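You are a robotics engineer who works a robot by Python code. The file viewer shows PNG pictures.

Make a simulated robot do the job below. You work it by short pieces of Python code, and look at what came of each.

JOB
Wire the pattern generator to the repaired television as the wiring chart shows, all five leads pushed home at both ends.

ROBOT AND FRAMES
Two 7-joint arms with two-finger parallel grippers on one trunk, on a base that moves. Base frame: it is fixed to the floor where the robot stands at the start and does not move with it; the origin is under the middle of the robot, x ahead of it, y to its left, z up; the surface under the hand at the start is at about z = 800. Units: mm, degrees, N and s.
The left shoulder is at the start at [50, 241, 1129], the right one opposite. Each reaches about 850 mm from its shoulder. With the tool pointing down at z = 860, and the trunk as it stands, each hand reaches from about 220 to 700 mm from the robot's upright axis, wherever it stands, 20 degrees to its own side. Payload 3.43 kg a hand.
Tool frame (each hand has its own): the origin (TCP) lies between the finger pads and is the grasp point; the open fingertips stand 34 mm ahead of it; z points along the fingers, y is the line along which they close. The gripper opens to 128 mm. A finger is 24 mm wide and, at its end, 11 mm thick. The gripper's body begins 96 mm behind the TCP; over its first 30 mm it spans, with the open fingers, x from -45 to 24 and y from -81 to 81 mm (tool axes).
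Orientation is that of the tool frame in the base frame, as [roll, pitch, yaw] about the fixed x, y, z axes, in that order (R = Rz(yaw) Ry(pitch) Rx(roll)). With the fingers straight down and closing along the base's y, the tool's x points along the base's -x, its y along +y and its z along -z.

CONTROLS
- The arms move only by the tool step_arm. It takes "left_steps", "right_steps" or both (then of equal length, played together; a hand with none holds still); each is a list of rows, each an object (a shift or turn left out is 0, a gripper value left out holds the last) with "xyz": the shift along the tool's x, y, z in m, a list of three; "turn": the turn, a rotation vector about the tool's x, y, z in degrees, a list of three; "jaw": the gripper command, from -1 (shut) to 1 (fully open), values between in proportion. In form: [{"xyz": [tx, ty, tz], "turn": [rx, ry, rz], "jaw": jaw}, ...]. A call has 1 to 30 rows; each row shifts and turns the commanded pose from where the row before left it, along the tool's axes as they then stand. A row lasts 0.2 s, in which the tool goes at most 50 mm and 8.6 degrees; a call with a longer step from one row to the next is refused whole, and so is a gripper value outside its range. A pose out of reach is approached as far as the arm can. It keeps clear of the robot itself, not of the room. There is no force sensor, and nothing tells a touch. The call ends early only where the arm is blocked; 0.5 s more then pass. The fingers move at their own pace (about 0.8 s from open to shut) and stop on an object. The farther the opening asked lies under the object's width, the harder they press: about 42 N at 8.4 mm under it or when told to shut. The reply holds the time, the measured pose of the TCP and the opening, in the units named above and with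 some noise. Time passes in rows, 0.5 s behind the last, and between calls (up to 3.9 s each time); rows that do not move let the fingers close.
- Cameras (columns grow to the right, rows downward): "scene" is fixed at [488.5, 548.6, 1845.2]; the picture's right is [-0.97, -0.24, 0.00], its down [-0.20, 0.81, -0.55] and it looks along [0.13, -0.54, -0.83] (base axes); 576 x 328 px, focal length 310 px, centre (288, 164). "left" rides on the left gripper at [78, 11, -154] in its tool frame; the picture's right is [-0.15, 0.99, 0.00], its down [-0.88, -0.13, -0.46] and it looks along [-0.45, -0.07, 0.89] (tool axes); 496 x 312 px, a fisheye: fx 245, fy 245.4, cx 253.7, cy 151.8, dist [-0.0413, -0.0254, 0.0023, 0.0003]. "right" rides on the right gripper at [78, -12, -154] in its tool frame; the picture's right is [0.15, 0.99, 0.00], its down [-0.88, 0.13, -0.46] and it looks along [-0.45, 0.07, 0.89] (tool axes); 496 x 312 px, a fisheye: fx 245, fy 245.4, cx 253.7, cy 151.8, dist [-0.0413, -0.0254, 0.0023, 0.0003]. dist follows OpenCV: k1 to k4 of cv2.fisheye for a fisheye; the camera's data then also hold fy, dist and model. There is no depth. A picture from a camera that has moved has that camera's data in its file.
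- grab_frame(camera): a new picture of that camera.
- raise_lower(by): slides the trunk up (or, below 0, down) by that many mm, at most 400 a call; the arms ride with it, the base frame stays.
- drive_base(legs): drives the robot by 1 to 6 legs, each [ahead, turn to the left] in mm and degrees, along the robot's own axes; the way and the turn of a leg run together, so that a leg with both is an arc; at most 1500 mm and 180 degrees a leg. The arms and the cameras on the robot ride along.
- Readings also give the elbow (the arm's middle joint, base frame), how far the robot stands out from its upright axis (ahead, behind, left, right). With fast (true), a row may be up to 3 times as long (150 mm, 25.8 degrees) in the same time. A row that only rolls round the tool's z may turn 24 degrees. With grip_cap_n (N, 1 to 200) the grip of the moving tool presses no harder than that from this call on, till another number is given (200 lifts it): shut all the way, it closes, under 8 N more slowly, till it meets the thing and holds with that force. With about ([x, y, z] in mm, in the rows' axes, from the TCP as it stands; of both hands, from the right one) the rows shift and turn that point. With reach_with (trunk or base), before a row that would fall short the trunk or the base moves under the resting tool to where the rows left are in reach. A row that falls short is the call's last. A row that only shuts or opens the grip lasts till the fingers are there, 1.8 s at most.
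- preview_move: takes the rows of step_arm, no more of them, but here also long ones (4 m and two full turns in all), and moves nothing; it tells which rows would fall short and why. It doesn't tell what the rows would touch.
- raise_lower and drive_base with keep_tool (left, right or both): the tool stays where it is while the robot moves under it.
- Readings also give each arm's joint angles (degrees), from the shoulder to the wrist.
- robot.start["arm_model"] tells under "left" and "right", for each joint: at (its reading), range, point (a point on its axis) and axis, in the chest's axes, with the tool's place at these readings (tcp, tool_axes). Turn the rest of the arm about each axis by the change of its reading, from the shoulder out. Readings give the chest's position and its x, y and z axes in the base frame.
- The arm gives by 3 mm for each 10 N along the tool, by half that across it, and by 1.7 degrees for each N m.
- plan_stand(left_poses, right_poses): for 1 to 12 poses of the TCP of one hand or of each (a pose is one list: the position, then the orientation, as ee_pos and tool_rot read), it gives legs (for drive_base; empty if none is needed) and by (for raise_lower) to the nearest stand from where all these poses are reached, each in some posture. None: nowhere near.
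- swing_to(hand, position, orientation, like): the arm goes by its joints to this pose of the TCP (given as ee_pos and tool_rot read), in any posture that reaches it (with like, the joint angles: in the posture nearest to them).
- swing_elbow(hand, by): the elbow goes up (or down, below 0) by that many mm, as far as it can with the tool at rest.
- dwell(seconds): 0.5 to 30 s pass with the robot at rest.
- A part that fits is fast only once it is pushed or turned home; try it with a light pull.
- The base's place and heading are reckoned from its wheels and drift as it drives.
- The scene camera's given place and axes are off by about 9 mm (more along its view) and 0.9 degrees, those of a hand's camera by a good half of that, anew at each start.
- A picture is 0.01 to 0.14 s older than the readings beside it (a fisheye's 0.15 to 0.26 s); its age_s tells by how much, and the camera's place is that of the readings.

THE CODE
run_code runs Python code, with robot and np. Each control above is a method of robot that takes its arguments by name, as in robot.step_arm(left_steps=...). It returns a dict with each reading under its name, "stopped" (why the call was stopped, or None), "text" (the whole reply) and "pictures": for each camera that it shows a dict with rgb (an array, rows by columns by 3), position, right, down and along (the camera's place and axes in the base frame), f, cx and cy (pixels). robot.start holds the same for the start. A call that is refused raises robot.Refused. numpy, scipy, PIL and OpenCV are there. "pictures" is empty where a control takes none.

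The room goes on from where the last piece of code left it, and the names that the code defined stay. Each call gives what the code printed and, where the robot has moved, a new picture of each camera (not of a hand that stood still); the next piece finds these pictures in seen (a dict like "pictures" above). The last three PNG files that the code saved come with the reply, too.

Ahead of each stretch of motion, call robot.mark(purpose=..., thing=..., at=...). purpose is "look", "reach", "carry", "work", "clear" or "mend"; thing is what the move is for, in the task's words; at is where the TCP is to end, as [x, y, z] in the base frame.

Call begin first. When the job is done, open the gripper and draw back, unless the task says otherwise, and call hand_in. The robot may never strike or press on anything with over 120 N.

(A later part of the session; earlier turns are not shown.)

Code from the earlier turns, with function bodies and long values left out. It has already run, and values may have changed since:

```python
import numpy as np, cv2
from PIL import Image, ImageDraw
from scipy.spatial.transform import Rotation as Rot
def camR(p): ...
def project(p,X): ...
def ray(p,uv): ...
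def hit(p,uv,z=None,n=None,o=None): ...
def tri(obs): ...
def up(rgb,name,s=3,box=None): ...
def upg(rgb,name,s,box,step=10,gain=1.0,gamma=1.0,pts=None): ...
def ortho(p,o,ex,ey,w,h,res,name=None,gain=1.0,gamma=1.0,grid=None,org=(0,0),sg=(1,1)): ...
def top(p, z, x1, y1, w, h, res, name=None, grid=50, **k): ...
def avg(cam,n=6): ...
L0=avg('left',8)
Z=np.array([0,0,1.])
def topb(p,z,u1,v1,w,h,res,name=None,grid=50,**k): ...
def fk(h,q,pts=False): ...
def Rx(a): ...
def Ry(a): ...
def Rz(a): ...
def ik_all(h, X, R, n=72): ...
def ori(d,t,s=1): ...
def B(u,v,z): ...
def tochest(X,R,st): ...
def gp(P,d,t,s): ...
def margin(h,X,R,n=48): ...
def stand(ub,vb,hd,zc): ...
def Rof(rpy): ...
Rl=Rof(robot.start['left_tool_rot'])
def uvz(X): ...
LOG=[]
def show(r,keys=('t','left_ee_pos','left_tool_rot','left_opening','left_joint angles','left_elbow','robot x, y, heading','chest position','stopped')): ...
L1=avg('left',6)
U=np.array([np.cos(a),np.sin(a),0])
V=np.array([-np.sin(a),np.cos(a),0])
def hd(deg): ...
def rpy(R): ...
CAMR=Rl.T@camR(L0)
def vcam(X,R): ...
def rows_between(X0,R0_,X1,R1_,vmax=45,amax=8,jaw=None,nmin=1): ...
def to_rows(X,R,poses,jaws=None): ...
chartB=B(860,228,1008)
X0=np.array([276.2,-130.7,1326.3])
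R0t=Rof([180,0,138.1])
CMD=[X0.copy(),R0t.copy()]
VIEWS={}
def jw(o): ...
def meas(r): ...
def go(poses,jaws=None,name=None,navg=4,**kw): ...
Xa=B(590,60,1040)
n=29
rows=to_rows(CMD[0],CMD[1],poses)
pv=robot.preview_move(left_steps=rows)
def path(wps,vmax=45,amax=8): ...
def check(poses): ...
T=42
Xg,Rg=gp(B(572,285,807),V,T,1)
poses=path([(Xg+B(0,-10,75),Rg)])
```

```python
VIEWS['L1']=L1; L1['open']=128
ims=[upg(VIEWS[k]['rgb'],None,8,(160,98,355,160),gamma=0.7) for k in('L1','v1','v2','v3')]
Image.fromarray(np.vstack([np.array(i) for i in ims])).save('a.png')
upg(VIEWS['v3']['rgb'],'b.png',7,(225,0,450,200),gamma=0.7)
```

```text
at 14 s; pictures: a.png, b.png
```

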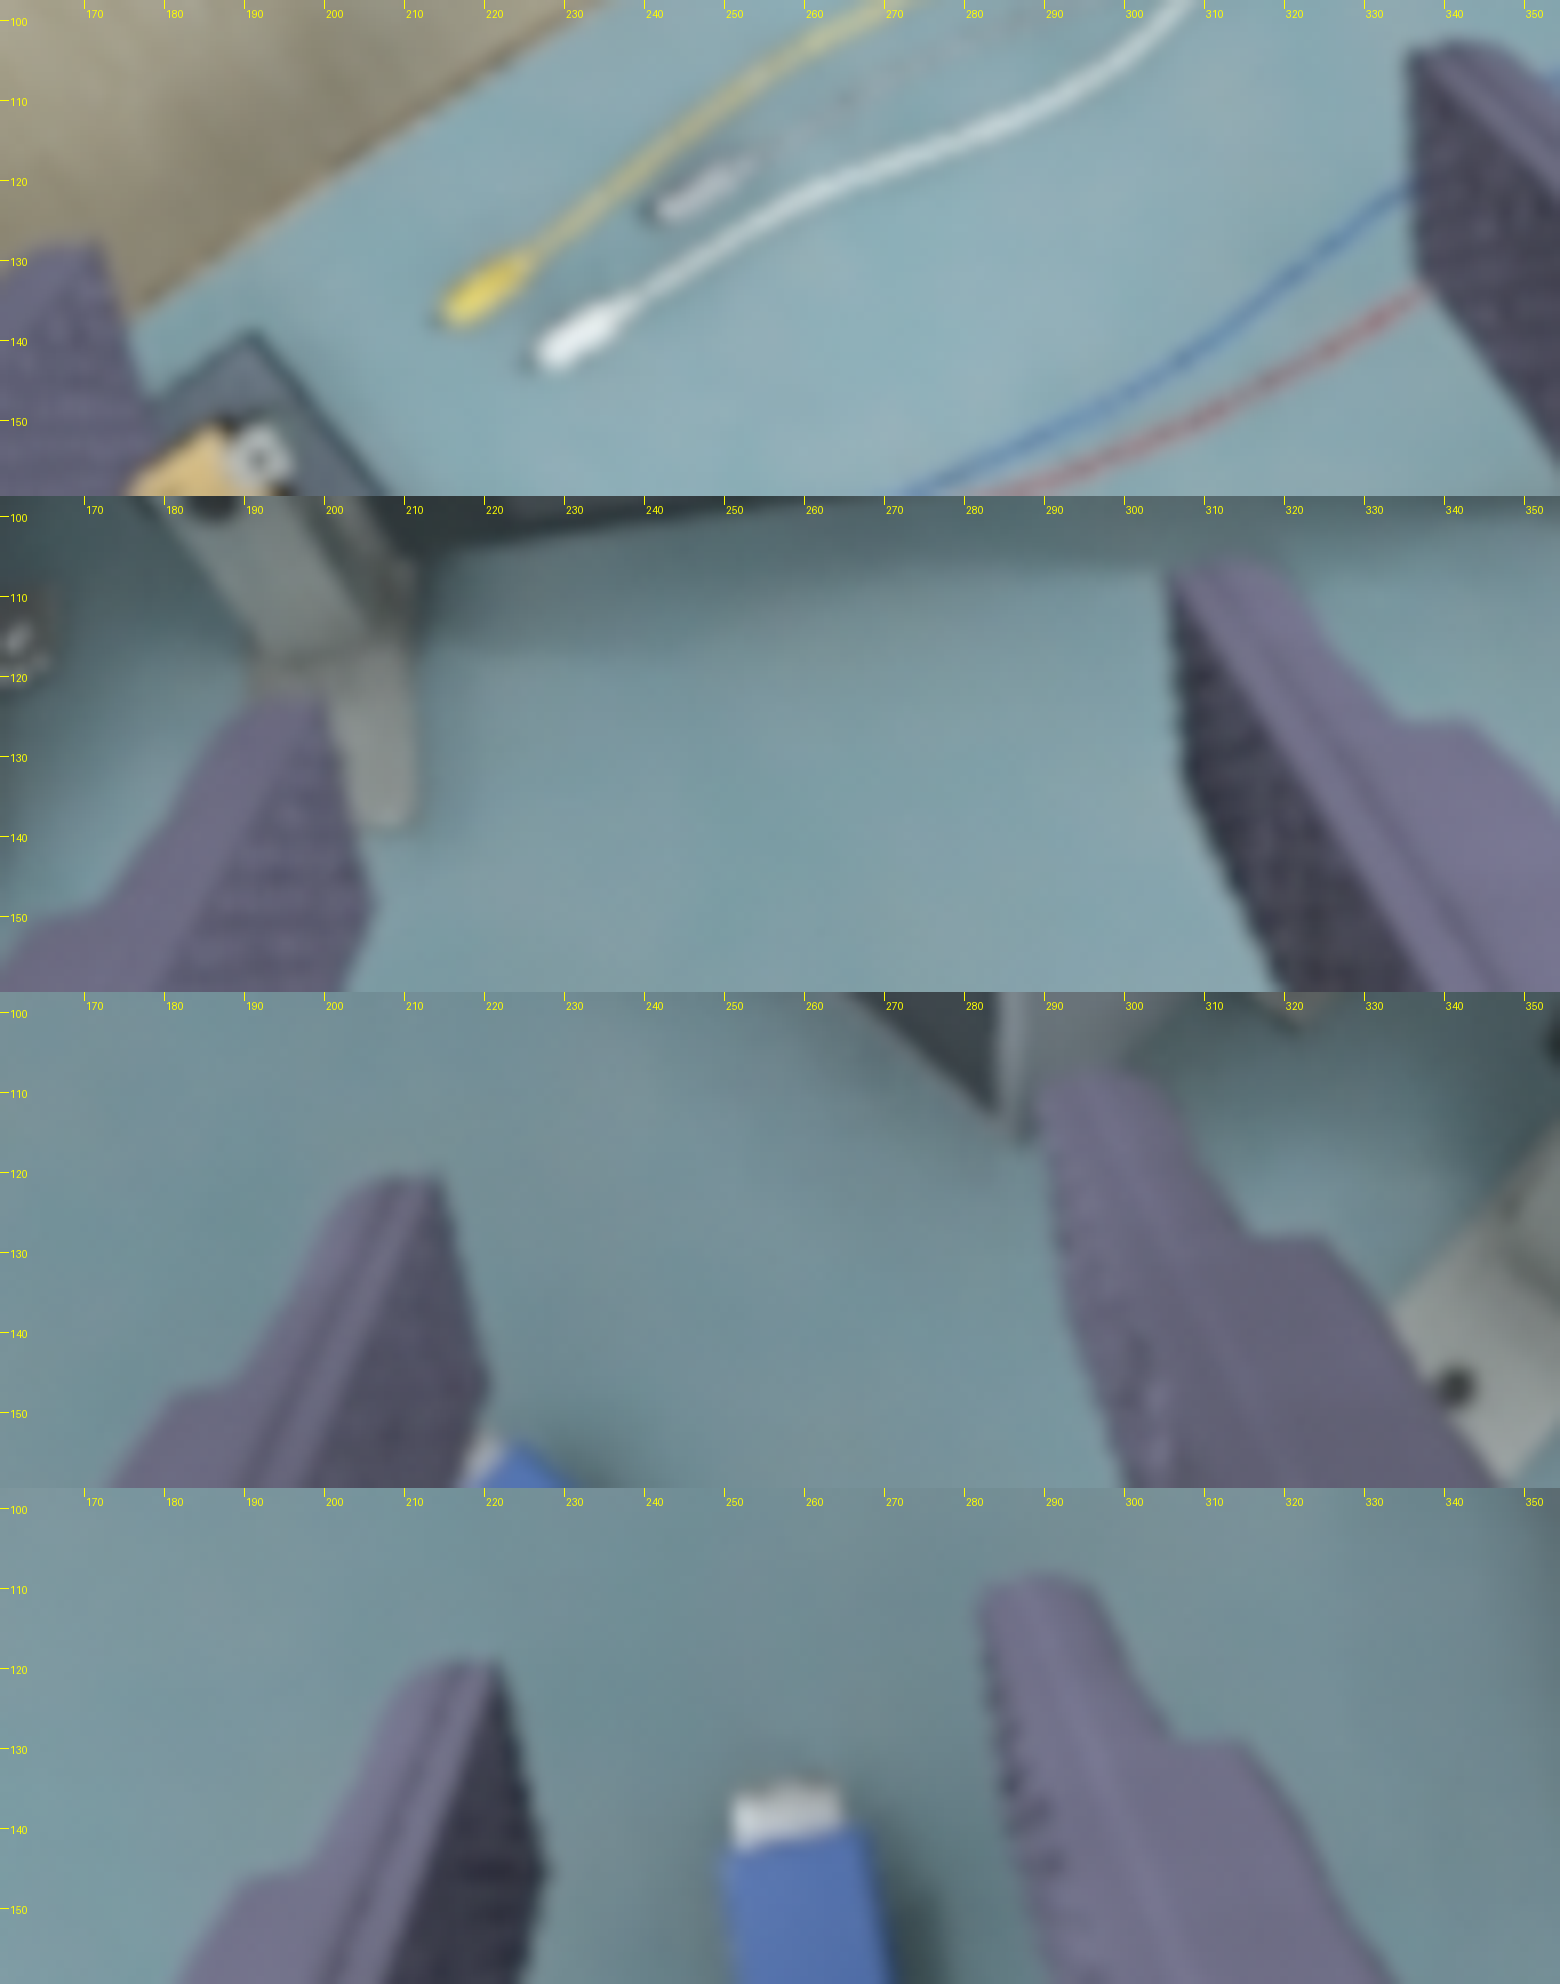

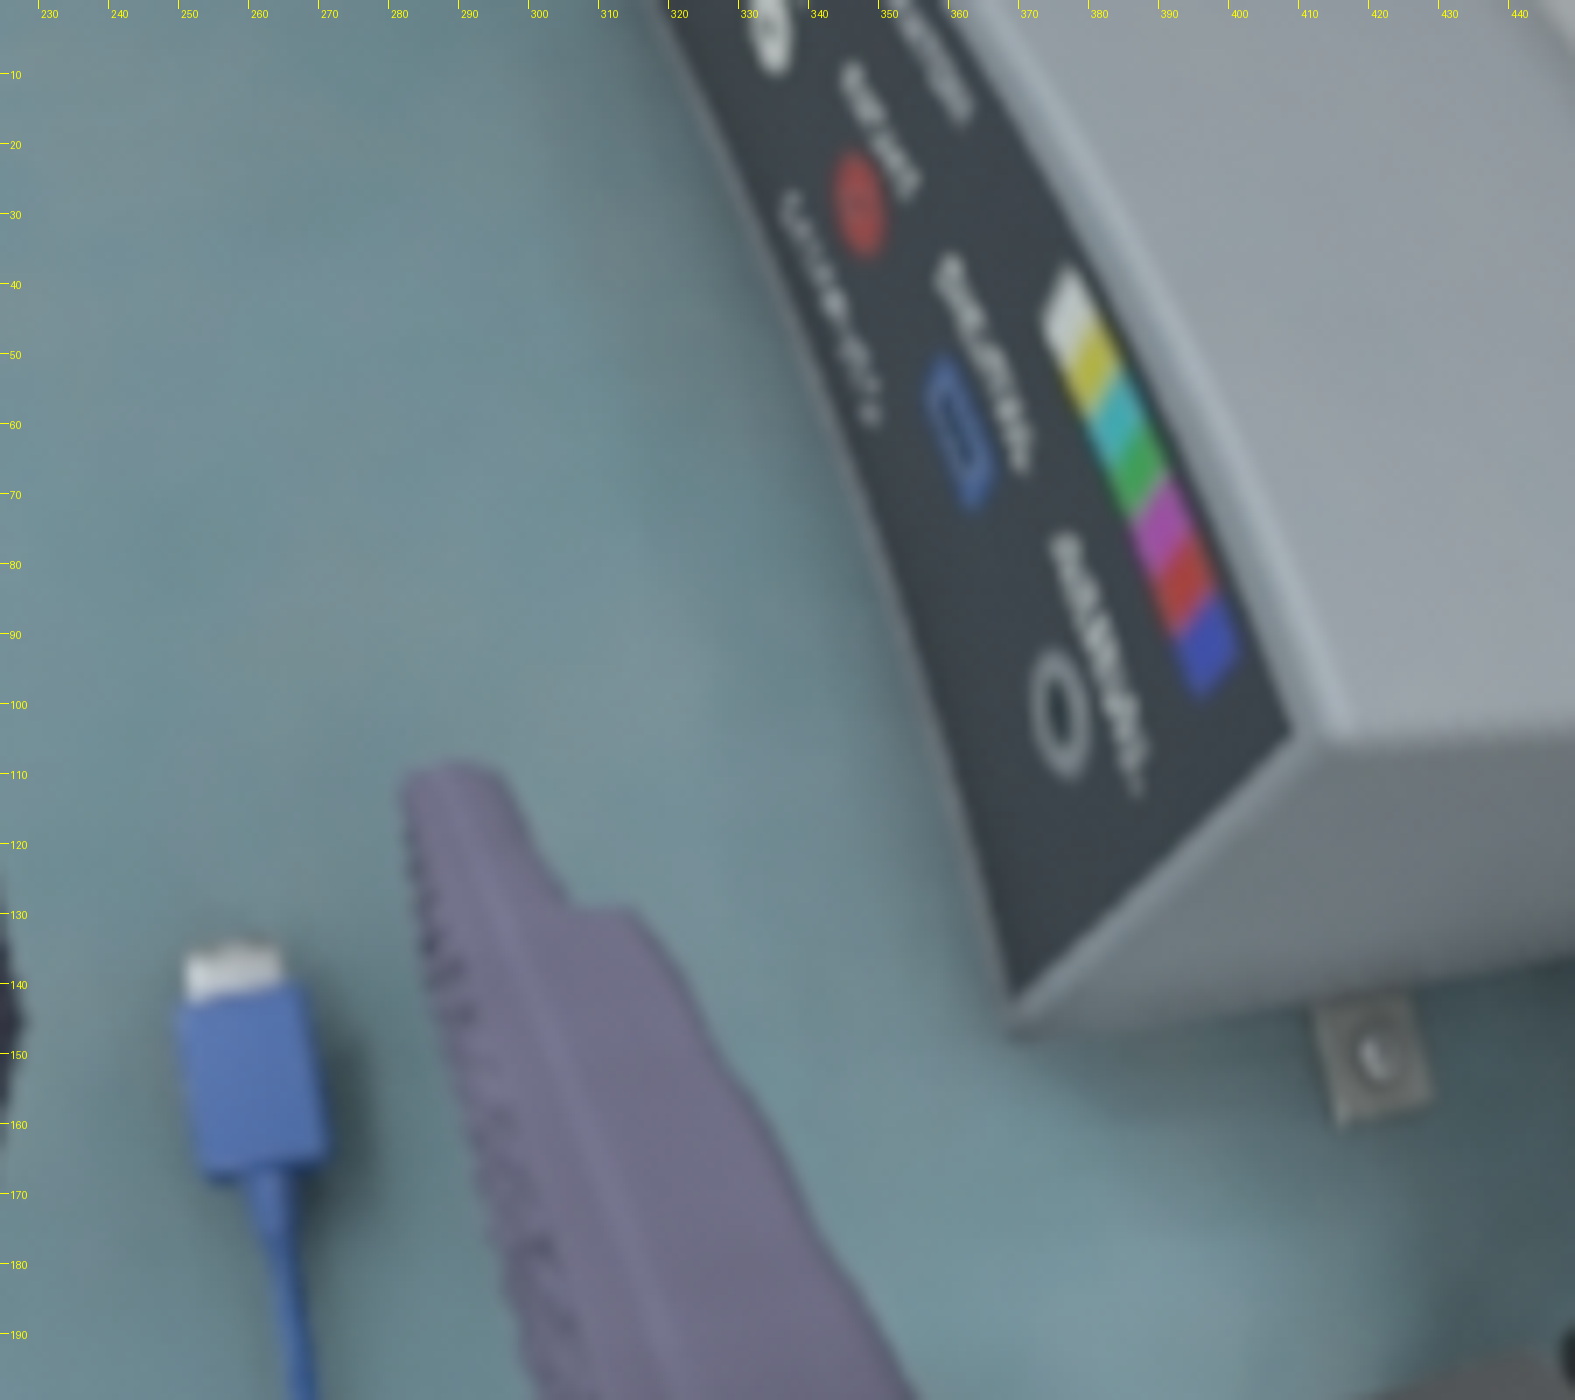

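```python
from scipy import ndimage as ndi
from scipy.optimize import least_squares
def score(a,kind):
    r,g,b=a[...,0],a[...,1],a[...,2]
    if kind=='Y': return (r+g)/2-b
    if kind=='R': return r-(g+b)/2
    if kind=='B': return b-(r+g)/2
    if kind=='W': return np.minimum(np.minimum(r,g),b)
    if kind=='K': return -(r+g+b)/3
    if kind=='M': return (r+b)/2-g
    if kind=='G': return g-(r+b)/2
def blob(p,uv,kind,rad,s=6,openr=0,fr=0.5):
    n=int(rad*s); g=np.arange(-n,n+1)/s; uu,vv=np.meshgrid(uv[0]+g,uv[1]+g)
    a=cv2.remap(np.asarray(p['rgb'],np.float32),uu.astype(np.float32),vv.astype(np.float32),cv2.INTER_CUBIC,borderMode=cv2.BORDER_REPLICATE)
    sc=score(a,kind); rr=np.hypot(uu-uv[0],vv-uv[1])
    hi=np.percentile(sc[rr<rad*0.55],96); lo=np.median(sc[(rr>rad*0.8)])
    m=ndi.binary_fill_holes(sc>lo+(hi-lo)*fr)
    if openr:
        k=int(openr*s); yy,xx=np.mgrid[-k:k+1,-k:k+1]; m=ndi.binary_opening(m,xx**2+yy**2<=k*k)
    lab,nl=ndi.label(m)
    if nl==0: return None,a
    best=max(range(1,nl+1),key=lambda i:np.sum(np.exp(-(rr[lab==i]/(rad*0.4))**2)))
    m=lab==best; c=np.array([uu[m].mean(),vv[m].mean()])
    o=255*(np.clip(a,0,255)/255)**0.7; o[m^ndi.binary_erosion(m)]=(255,0,255)
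    return c,o
def sheet(items,name,sz=130,ncol=12):
    nr=(len(items)+ncol-1)//ncol; im=Image.new('RGB',(ncol*sz,nr*sz)); d=ImageDraw.Draw(im)
    for i,(t,o) in enumerate(items):
        im.paste(Image.fromarray(np.clip(o,0,255).astype(np.uint8)).resize((sz-2,sz-2)),((i%ncol)*sz,(i//ncol)*sz)); d.text(((i%ncol)*sz+2,(i//ncol)*sz+2),t,fill=(255,255,0))
    im.save(name)
upg(L1['rgb'],'a.png',7,(270,10,496,230),gamma=0.7)
upg(VIEWS['v1']['rgb'],'b.png',7,(30,30,240,200),gamma=0.7)
upg(VIEWS['v2']['rgb'],'c.png',5,(170,0,496,250),gamma=0.7)
```

```text
at 14 s; pictures: a.png, b.png, c.png
```

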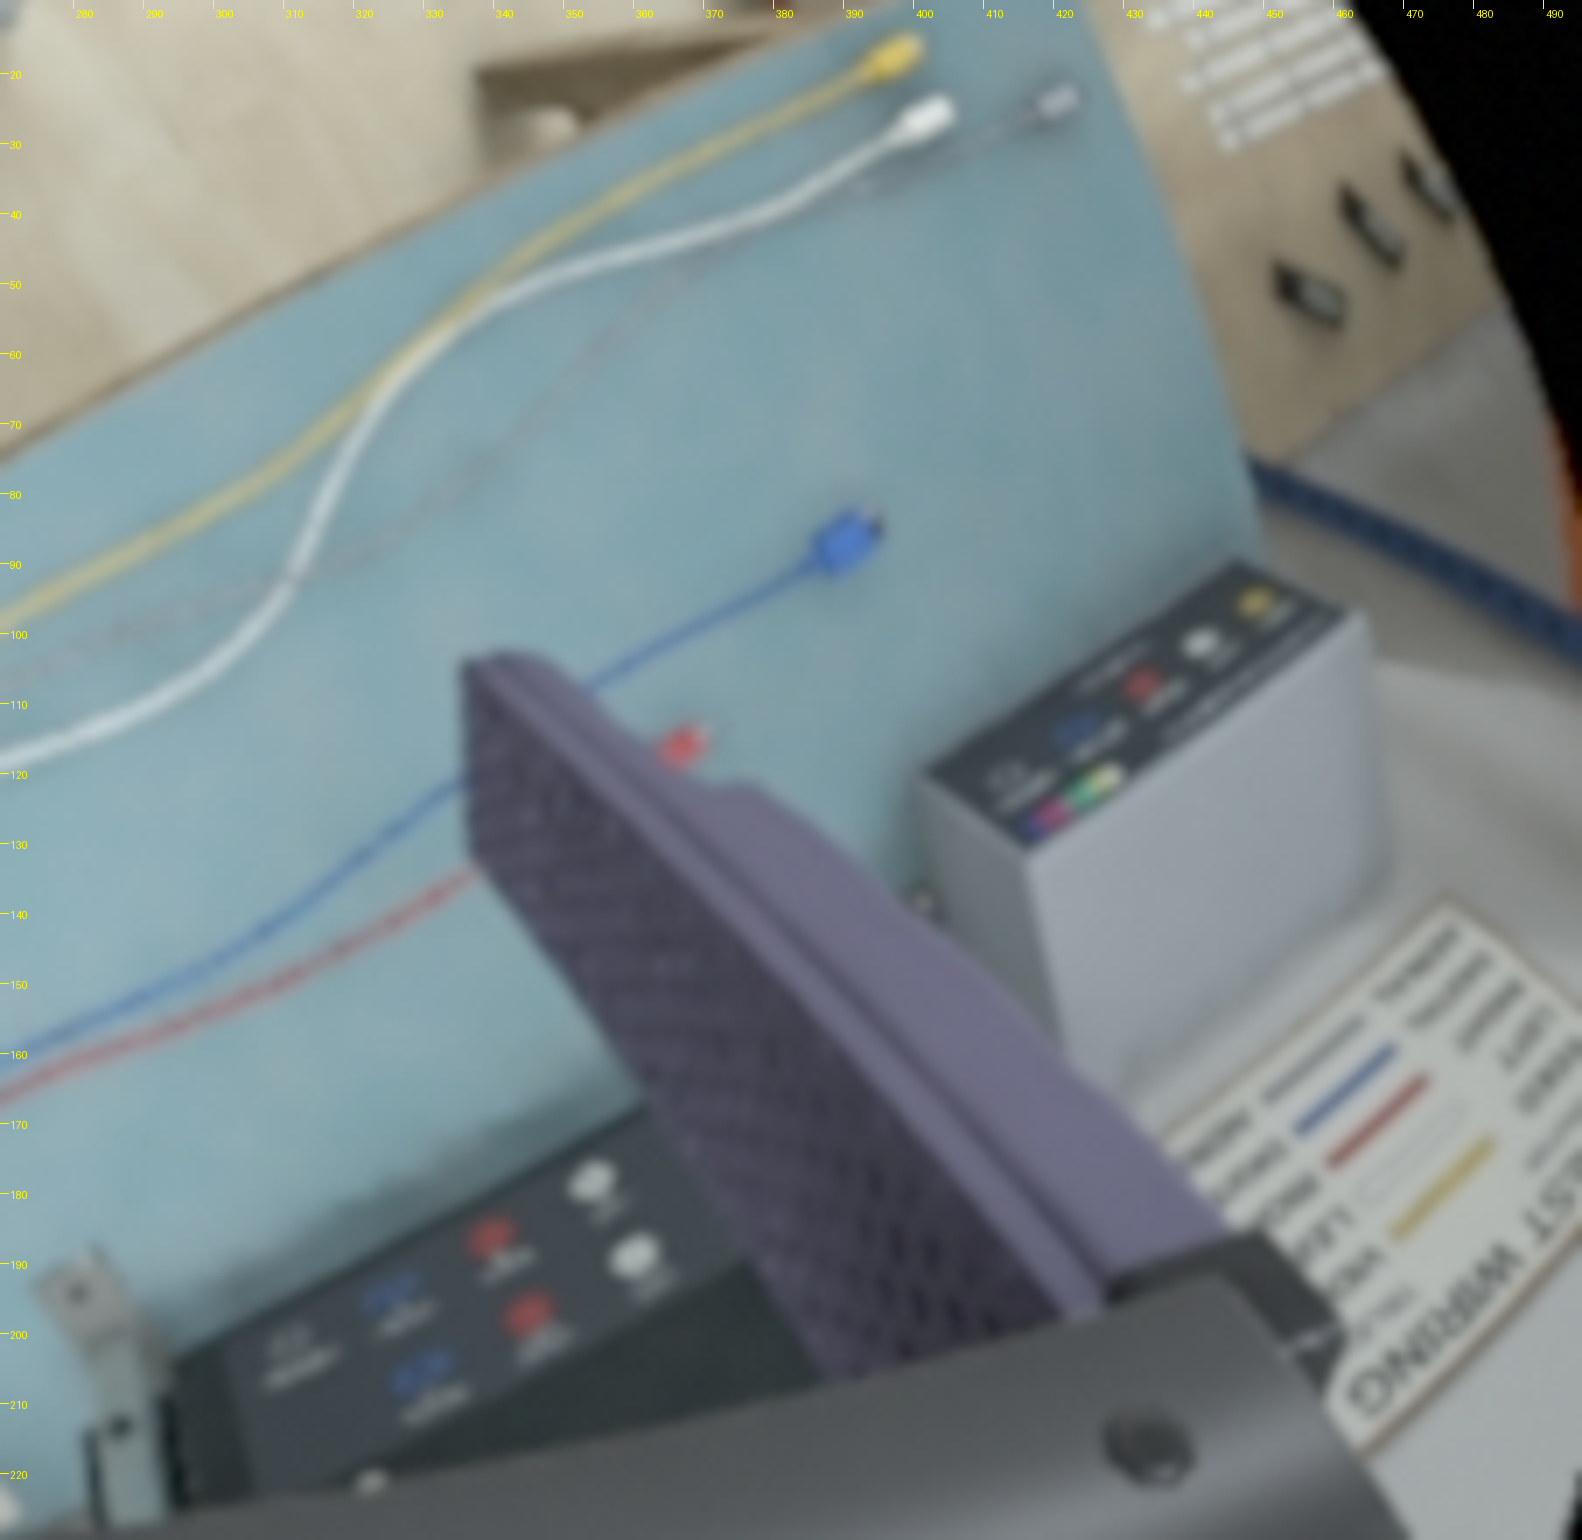

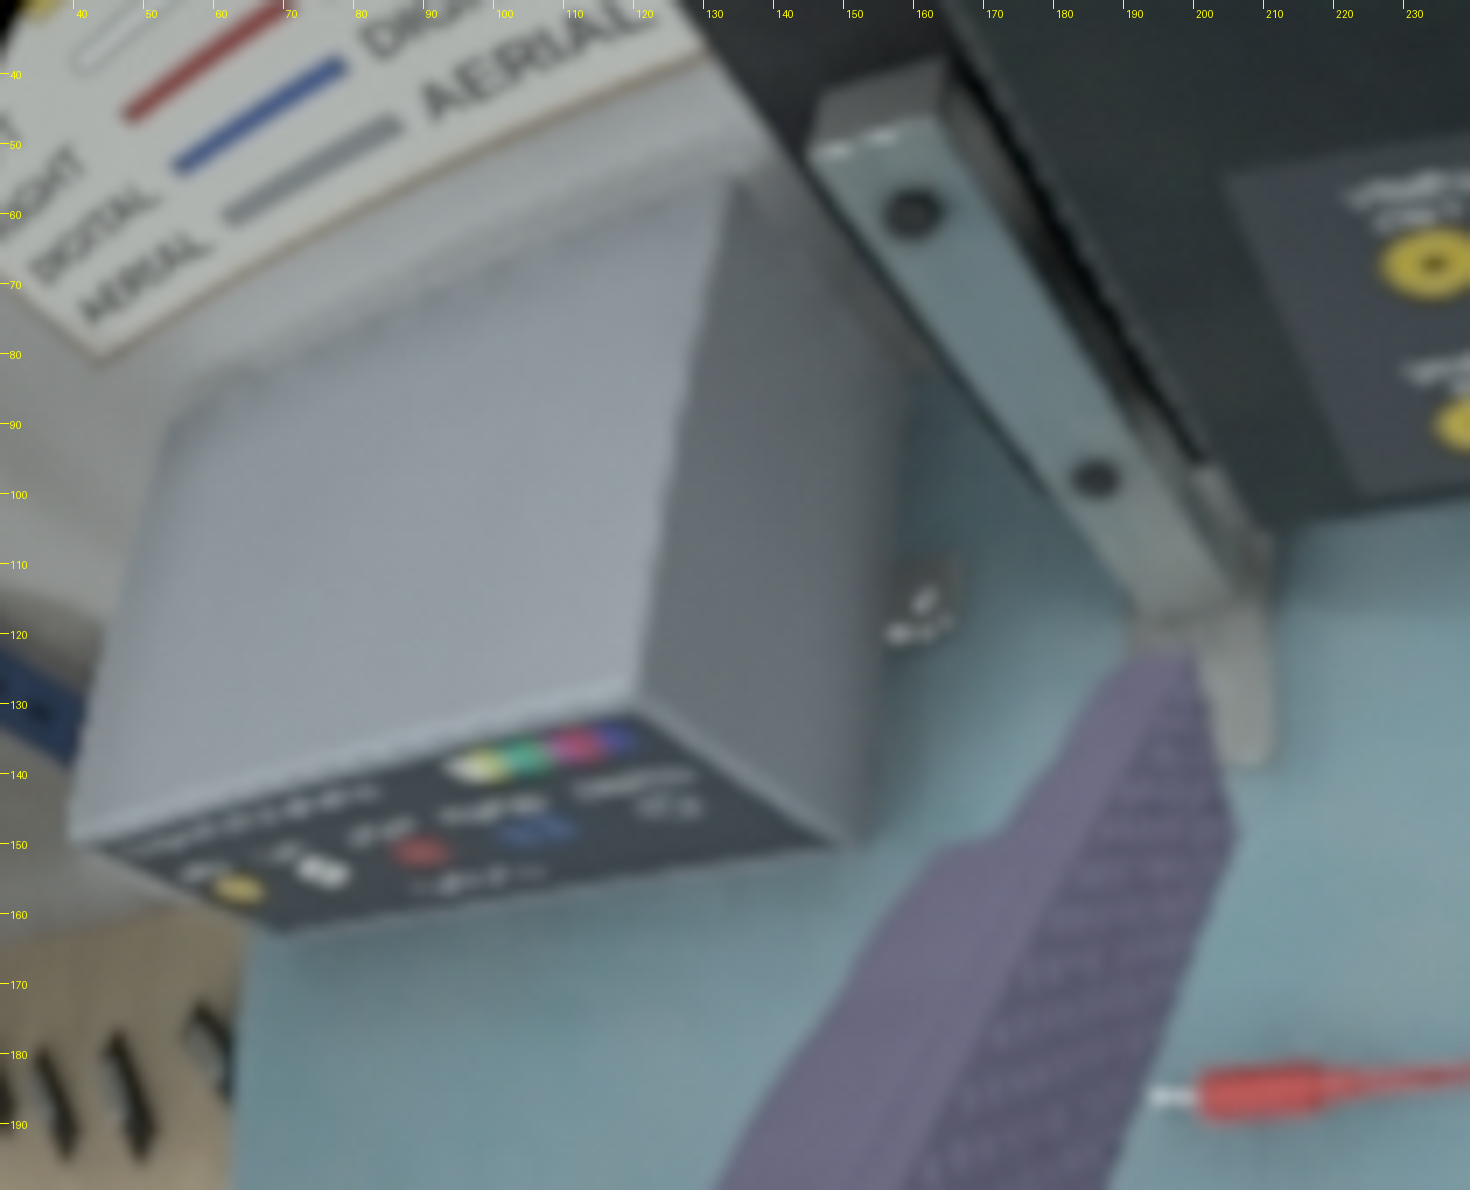

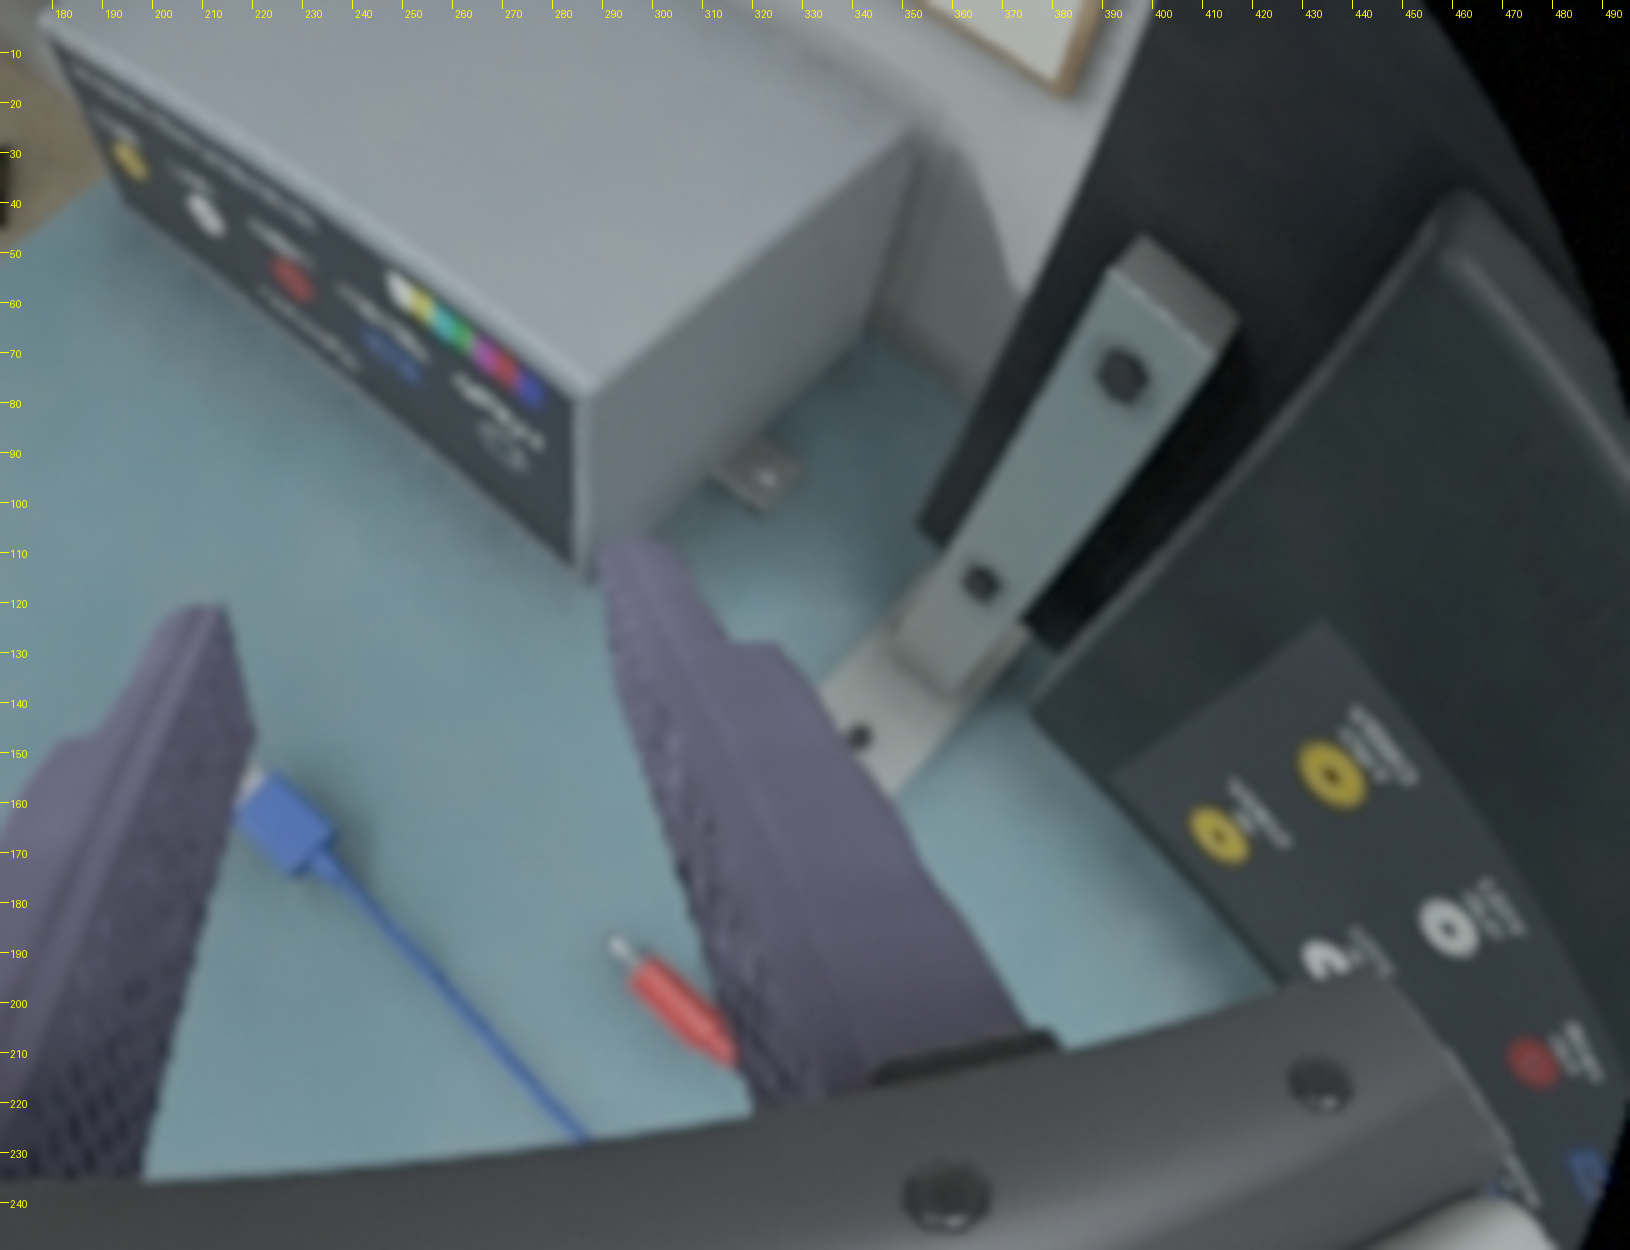

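```python
picks={
'L1':{'gY':(448.8,95.6,'Y',5),'gW':(441,101.3,'W',5),'gR':(432.5,107.3,'R',5),'gB':(423.3,113.7,'B',6),'gA':(413.2,120,None,0),
 'tW':(354,178.3,'W',6),'tWu':(360.3,188.8,'W',6),'tR':(339.7,186,'R',6),'tRu':(345.2,197.3,'R',6),'tB':(325.4,193.8,'B',7),'tBu':(329.8,205.4,'B',7),'tA':(311,200.6,None,0),
 'b2':(280.6,194.2,'K',3.5),'s2l':(286.6,213.3,'K',3.5),'pB1':(390.2,87.2,'B',8),'pY1':(396.8,17.6,'Y',7),'pW1':(402,26.5,'W',7),'pB2':(218.5,192,'B',8),'pR2':(197,209.5,'R',7)},
'v1':{'gY':(63.6,156.5,'Y',6),'gW':(75.7,154,'W',6),'gR':(89.7,151.2,'R',6),'gB':(106.2,148,'B',8),'gA':(125,144.7,None,0),
 's1u':(160,60,'K',8),'s1l':(186,98,'K',6),'tYu':(234.5,67.2,'Y',11),'tY':(241.3,90,'Y',10),'tWu':(274.7,61.7,'W',11),'tW':(276,85.3,'W',10),'tRu':(314.3,58,'R',11),'tR':(310.5,82,'R',10),
 'tBu':(350.7,56.3,'B',12),'tB':(343,79.5,'B',11),'tA':(372.3,78.3,'W',8),'b2':(400.3,109,'K',4),'s2l':(410.7,77,'K',5),'pB2':(470.3,157.5,'B',9),'pR2':(490.5,144.3,'R',6),'pR1':(209.5,185.5,'R',14)},
'v2':{'gY':(195.5,31.5,'Y',7),'gW':(210.5,42.5,'W',7),'gR':(228,55.5,'R',8),'gB':(248.2,71,'B',10),'gA':(270.3,88.8,None,0),'s1u':(394,74.5,'K',9),'s1l':(365.8,116.2,'K',7),'b1':(341.6,146.8,'K',4),
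 'tY':(413.3,166.6,'Y',10),'tYu':(436,154.4,'Y',11),'tWu':(459.3,185,'W',10),'tRu':(476.2,212,'R',9),'pB1':(226.3,164.3,'B',16),'pY1':(108.3,180.5,'Y',11),'pW1':(117,169.5,'W',12)},
'v3':{'gR':(347.4,28.8,'R',11),'gB':(361.6,61.3,'B',15),'gA':(376,101.5,'W',13),'pB1':(260.6,154,'B',20),'pY1':(123.5,84,'Y',14),'pW1':(140.5,76.5,'W',14)}}
OBS={}
def refine(vn,pk,items):
    for k,(u,v,kind,rad) in pk.items():
        if kind is None: OBS[(vn,k)]=(np.array([u,v]),0.4); continue
        op=0
        if k[0]=='p': op=rad*(0.22 if k[1]!='B' else 0.3)*(0.8 if vn=='L1' else 1)
        elif kind=='W': op=rad*0.25
        c,o=blob(VIEWS[vn],(u,v),kind,rad,openr=op)
        items.append((vn+' '+k+(' %.1f'%np.linalg.norm(c-(u,v)) if c is not None else ''),o))
        if c is not None: OBS[(vn,k)]=(c,0.45 if k[0]=='p' else 0.2)
items=[]
for vn,pk in picks.items(): refine(vn,pk,items)
sheet(items,'a.png')
```

```text
at 14 s; pictures: a.png
```

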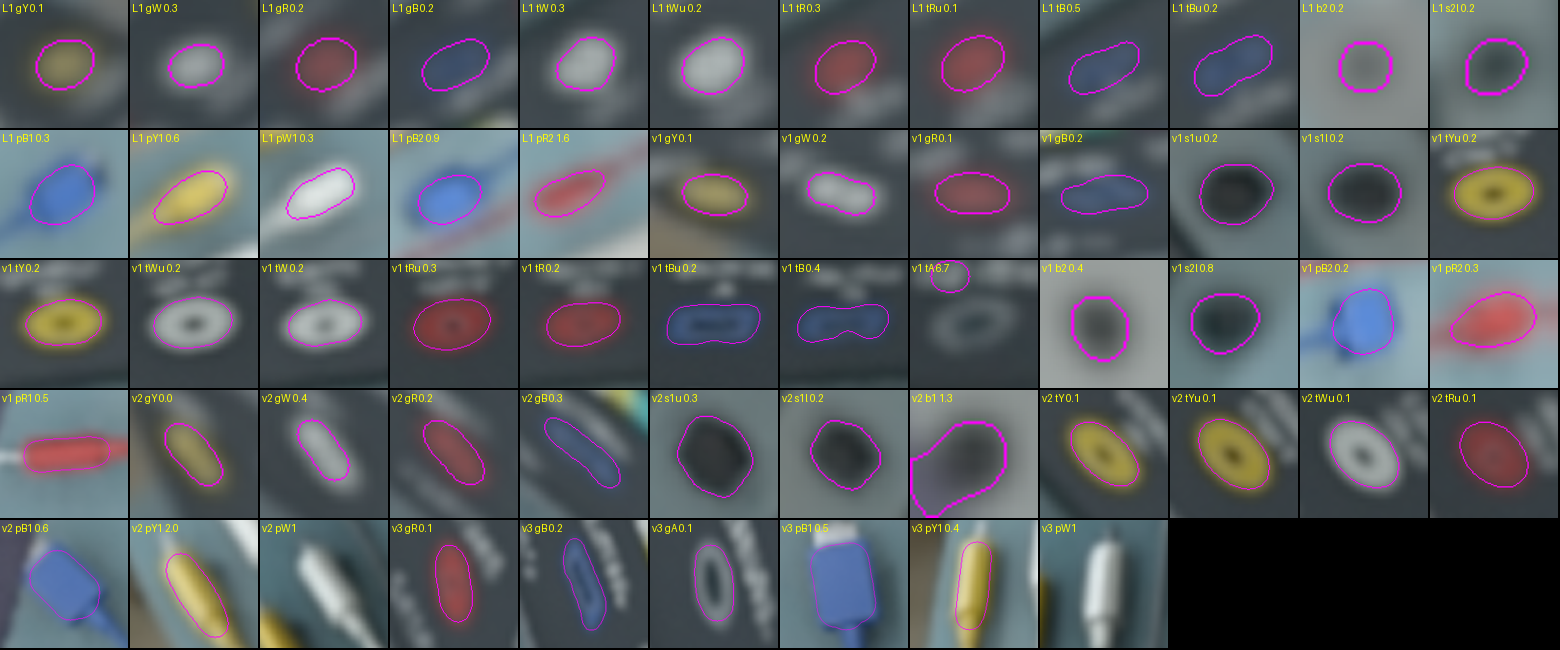

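```python
OBS[('v1','tA')]=(np.array([372.4,78.3]),0.3); OBS[('v2','b1')]=(np.array([341.6,146.8]),0.3)
for k in list(OBS):
    if k[1] in('pY1','pW1','pR1','pR2'): del OBS[k]
FING={128:[(171.8,127.3),(179.5,152.8),(335.2,103.8),(336.5,131.5)],80:[(199.8,122),(206.7,148.3),(305.2,106.8),(307.3,133.5)],56:[(214.5,120.3),(221,146.3),(289.3,109),(292.5,135)],44:[(222,118.8),(228.2,145),(281.5,110),(285,136)]}
CAMP=np.array([77.7,11.5,-153.5])
HEAD=-41.85
def Rmean(Rs): return Rot.from_matrix(np.array(Rs)).mean().as_matrix()
CAMR=Rmean([p['meas'][1].T@camR(p) for k,p in VIEWS.items() if 'meas' in p]+[Rl.T@camR(L0)])
L1['meas']=(np.array([276.2,-130.7,1326.2]),Rof([180,0,138.1])); L1['q']=[135.9,23.8,-77.0,91.05,-42.7,115.2,-96.35]; L1['chest']=[0,0,1208.9]
def toolpose(p):
    X,R=fk('left',np.array(p['q'])); Rb=Rz(np.radians(HEAD)); X=Rb@X+np.array([0,0,p['chest'][2]]); R=Rb@R
    Rc=Rot.from_matrix(camR(p)@CAMR.T).as_matrix()
    Rm=Rmean([R,p['meas'][1],Rc]); Xc=p['position']-Rm@CAMP
    return (X+p['meas'][0]+Xc)/3,Rm
for p in VIEWS.values(): p['tool']=toolpose(p)
def mkcam(X,R,c):
    p={k:L0[k] for k in('f','fy','cx','cy','dist','model')}; M=R@Rot.from_rotvec(c[3:6],degrees=True).as_matrix()@CAMR
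    p['position']=X+R@(CAMP+c[:3]); p['right'],p['down'],p['along']=M.T; return p
GI={'gY':0,'gW':1,'gR':2,'gB':3,'gA':4}; TI={'tY':0,'tW':1,'tR':2,'tB':3,'tA':4}
def sock(name,g,t):
    if name in GI: return B(*g[:3])-hd(90+g[3])*g[4]*(GI[name]-2)
    return B(*t[:3])-hd(90+t[3])*t[4]*(TI[name[:2]]-2)+Z*(t[5] if name.endswith('u') else 0)
def issock(n): return n[:2] in GI or n[:2] in TI
BA={'c':np.zeros(6),'g':np.array([700,403,855,0,46.]),'t':np.array([735,-15,890,0,50,56.]),'f':np.array([34,12,0,1.4]),'pts':{},'dv':{}}
def bundle(wf=1.0,verbose=True,sp=0.45,sr=0.05):
    vs=[v for v in VIEWS if any(k[0]==v for k in OBS)]
    names=sorted({k[1] for k in OBS if not issock(k[1])}); names=[n for n in names if sum(k[1]==n for k in OBS)>1]
    for n in names:
        if n not in BA['pts']: BA['pts'][n]=tri([(VIEWS[k[0]],o[0]) for k,o in OBS.items() if k[1]==n])[0]
    x0=np.concatenate([BA['c'],BA['g'],BA['t'],BA['f']]+[BA['pts'][n] for n in names]+[BA['dv'].get(v,np.zeros(6)) for v in vs])
    byv={v:[(k[1],o) for k,o in OBS.items() if k[0]==v and (issock(k[1]) or k[1] in names)] for v in vs}
    def unpack(x):
        i=21+3*len(names)
        return x[:6],x[6:11],x[11:17],x[17:21],{n:x[21+3*j:24+3*j] for j,n in enumerate(names)},{v:x[i+6*j:i+6*j+6] for j,v in enumerate(vs)}
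    def res(x,det=False):
        c,g,t,f,pts,dv=unpack(x); out=[c[:3]/6,c[3:]/0.7,[(f[0]-34)/(0.7 if wf else 20),(f[1]-12)/0.7,f[2]/(0.7 if wf else 20),(f[3]-1)/2]]; D={}
        for v in vs:
            X,R=VIEWS[v]['tool']; d=dv[v]; cam=mkcam(X+d[:3],Rot.from_rotvec(d[3:],degrees=True).as_matrix()@R,c)
            out+=[d[:3]/sp,d[3:]/sr]
            Pn=np.array([sock(n,g,t) if issock(n) else pts[n] for n,o in byv[v]])
            e=project(cam,Pn)-np.array([o[0] for n,o in byv[v]]); out.append((e/np.array([o[1] for n,o in byv[v]])[:,None]).ravel())
            D[v]={n:e[j].round(1).tolist() for j,(n,o) in enumerate(byv[v])}
        cam=mkcam(np.zeros(3),np.eye(3),c)
        for o,px in FING.items():
            Pn=np.array([[f[2]+sx*f[1],sy*(o/2+f[3]),f[0]] for sy in(-1,1) for sx in(1,-1)])
            e=project(cam,Pn)-np.array(px); out.append(e.ravel()/0.6); D[o]=e.round(1).tolist()
        return D if det else np.concatenate(out)
    s=least_squares(res,x0,loss='soft_l1',f_scale=2,x_scale='jac')
    BA['c'],BA['g'],BA['t'],BA['f'],pts,dv=unpack(s.x); BA['pts'].update(pts); BA['dv'].update(dv)
    sd=np.sqrt(np.diag(np.linalg.inv(s.jac.T@s.jac)))
    print('cost',round(s.cost,1),'n',len(s.fun))
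    for k,a_,b_ in(('c',0,6),('g',6,11),('t',11,17),('f',17,21)): print(k,BA[k].round(2),'+-',sd[a_:b_].round(2))
    if verbose:
        print({n:uvz(BA['pts'][n]).tolist() for n in names}); 
        for v in vs: print(v,BA['dv'][v].round(2))
        if verbose>1:
            for k,v in res(s.x,True).items(): print(k,v)
    for v in vs:
        X,R=VIEWS[v]['tool']; d=BA['dv'][v]; VIEWS[v]['tool2']=(X+d[:3],Rot.from_rotvec(d[3:],degrees=True).as_matrix()@R)
def cam(v):
    p=VIEWS[v]; c=mkcam(*p.get('tool2',p['tool']),BA['c']); c['rgb']=p['rgb']; return c
bundle(0,2); bundle(1,1)
```

```text
cost 175.9 n 168
c [-7.65 -0.66  6.36  0.22  0.19  0.5 ] +- [1.92 0.28 2.02 0.08 0.13 0.12]
g [ 6.8952e+02  3.9681e+02  8.5971e+02 -4.5000e-01  4.7790e+01] +- [1.08 1.32 2.8  0.2  0.28]
t [ 7.2733e+02 -1.8920e+01  8.9563e+02 -7.2000e-01  5.0660e+01  5.5720e+01] +- [1.33 0.54 2.69 0.19 0.22 0.4 ]
f [27.48 11.19  2.76  0.6 ] +- [2.51 0.16 1.75 0.32]
{'b2': [707.9, -209.2, 809.4], 'pB1': [569.6, 278.1, 811.6], 'pB2': [583.6, -381.5, 812.8], 's1l': [740.7, 172.9, 881.9], 's1u': [741.4, 173.0, 981.6], 's2l': [735.3, -209.6, 882.7]}
v1 [ 0.64  0.4   0.06  0.   -0.    0.13]
v2 [-0.95 -4.42 -1.53 -0.02  0.01 -2.86]
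v3 [ 0.27  1.17  0.83  0.04 -0.02 -0.02]
L1 [-0.13 -0.2   0.11 -0.06  0.01  0.02]
v1 {'gY': [-0.1, 0.1], 'gW': [0.2, 0.2], 'gR': [0.1, 0.1], 'gB': [-0.3, -0.0], 'gA': [0.1, -0.2], 's1u': [0.0, 0.1], 's1l': [0.0, 0.0], 'tYu': [0.0, -0.1], 'tY': [0.0, -0.1], 'tWu': [0.0, -0.0], 'tW': [-0.0, 0.0], 'tRu': [-0.1, -0.1], 'tR': [0.1, -0.2], 'tBu': [-0.1, 0.0], 'tB': [-0.0, 0.2], 'tA': [-0.4, -0.2], 'b2': [-0.0, 0.0], 's2l': [-0.0, 0.0], 'pB2': [-0.1, 0.1]}
v2 {'gY': [-0.0, -0.0], 'gW': [0.2, 0.2], 'gR': [0.1, -0.1], 'gB': [-0.0, -0.1], 'gA': [0.3, -0.1], 's1u': [0.0, -0.0], 's1l': [0.0, -0.0], 'tY': [-0.1, -0.1], 'tYu': [-0.0, -0.0], 'tWu': [-0.1, 0.2], 'tRu': [-0.1, 0.3], 'pB1': [0.6, 0.5]}
v3 {'gR': [0.7, -0.2], 'gB': [-0.0, -0.3], 'gA': [-0.4, 0.3], 'pB1': [-0.2, -0.5]}
L1 {'gY': [0.0, -0.1], 'gW': [-0.1, -0.2], 'gR': [-0.1, 0.0], 'gB': [-0.0, 0.0], 'gA': [0.3, 0.6], 'tW': [-0.1, -0.1], 'tWu': [0.1, -0.2], 'tR': [0.1, 0.0], 'tRu': [0.0, 0.1], 'tB': [-0.1, -0.1], 'tBu': [-0.0, 0.1], 'tA': [-0.2, 1.1], 'b2': [0.0, 0.0], 's2l': [0.0, 0.1], 'pB1': [0.1, 0.1], 'pB2': [-0.0, 0.2]}
128 [[0.1, 0.2], [-0.2, -0.6], [0.0, -0.3], [-0.4, -1.3]]
80 [[0.1, 0.4], [-0.2, -0.1], [0.1, 0.1], [0.1, 0.5]]
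56 [[0.3, -0.4], [-0.2, -0.2], [0.4, -0.2], [-0.0, 1.0]]
44 [[0.4, -0.1], [-0.1, 0.0], [0.3, -0.1], [-0.1, 1.0]]
cost 179.3 n 168
c [-9.93 -0.5   9.83  0.26  0.24  0.4 ] +- [0.97 0.27 1.11 0.08 0.1  0.1 ]
g [ 6.8984e+02  3.9703e+02  8.5576e+02 -3.4000e-01  4.7770e+01] +- [1.08 1.34 1.96 0.2  0.29]
t [ 7.2859e+02 -1.8670e+01  8.9162e+02 -5.9000e-01  5.0700e+01  5.5690e+01] +- [1.22 0.57 1.9  0.18 0.22 0.38]
f [33.3  11.33 -0.25  1.09] +- [0.73 0.16 0.6  0.28]
{'b2': [709.5, -209.1, 805.4], 'pB1': [570.2, 278.1, 807.7], 'pB2': [585.5, -381.6, 809.0], 's1l': [741.6, 173.3, 877.9], 's1u': [742.1, 173.4, 977.8], 's2l': [736.8, -209.3, 878.9]}
v1 [ 0.61  0.65  0.11  0.02 -0.01  0.15]
v2 [-1.15 -4.95 -1.59 -0.02  0.02 -2.82]
v3 [ 0.46  0.45  0.72  0.03 -0.02 -0.03]
L1 [-0.21 -0.05  0.11 -0.04  0.02  0.05]
at 14 s; pictures: none, as the robot has not moved
```

```python
r=robot.grab_frame(camera='left'); q=r['pictures']['left']; print(r['taken'],q['age_s'],q['position'],VIEWS['v3']['position'],seen['left']['age_s'] if 'left' in seen else None)
VIEWS['tmp']=q
for k,(u,v,kind,rad) in picks['v3'].items():
    if k in('gR','gB','gA','pB1'): print(k,blob(q,(u,v),kind,rad,openr=rad*0.3 if k[0]=='p' else (rad*.25 if kind=='W' else 0))[0].round(2),OBS[('v3',k)][0].round(2))
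del VIEWS['tmp']
r=robot.dwell(seconds=0.5); show(r)
q=robot.grab_frame(camera='left')['pictures']['left']; print(q['age_s'],q['position'])
for k,(u,v,kind,rad) in picks['v3'].items():
    if k in('gR','gB','gA','pB1'): print(k,blob(q,(u,v),kind,rad,openr=rad*0.3 if k[0]=='p' else (rad*.25 if kind=='W' else 0))[0].round(2),OBS[('v3',k)][0].round(2))
print(uvz(r['left_ee_pos']),uvz(CMD[0]),rpy(CMD[1]))
```

```text
0.232 [ 621.7   33.6 1067.8] [ 621.7   33.6 1067.8] 0.232
gR [347.4   28.75] [347.38  28.75]
gB [361.76  61.38] [361.77  61.4 ]
gA [376.03 101.35] [376.03 101.36]
pB1 [260.4  154.46] [260.38 154.49]
{'t': 14.3, 'left_ee_pos': [622.3, 79.9, 904.2], 'left_tool_rot': [-179.7, -41.9, 73.0], 'left_opening': 44.0, 'left_joint angles': [97.0, 51.5, -124.7, 91.1, -104.0, 98.8, 155.4], 'left_elbow': [504.7, 180.8, 1223.2], 'robot x, y, heading': [0.2, -1.2, -41.7], 'chest position': [-0.8, 0.0, 1211.5], 'stopped': None}
0.242 [ 621.5   33.8 1068.3]
gR [350.31  28.75] [347.38  28.75]
gB [364.17  61.87] [361.77  61.4 ]
gA [378.03 102.7 ] [376.03 101.36]
pB1 [260.83 154.17] [260.38 154.49]
[571.7 258.4 904.2] [572.  256.9 902.1] [180. -42.  73.]
at 14 s; pictures: scene
```

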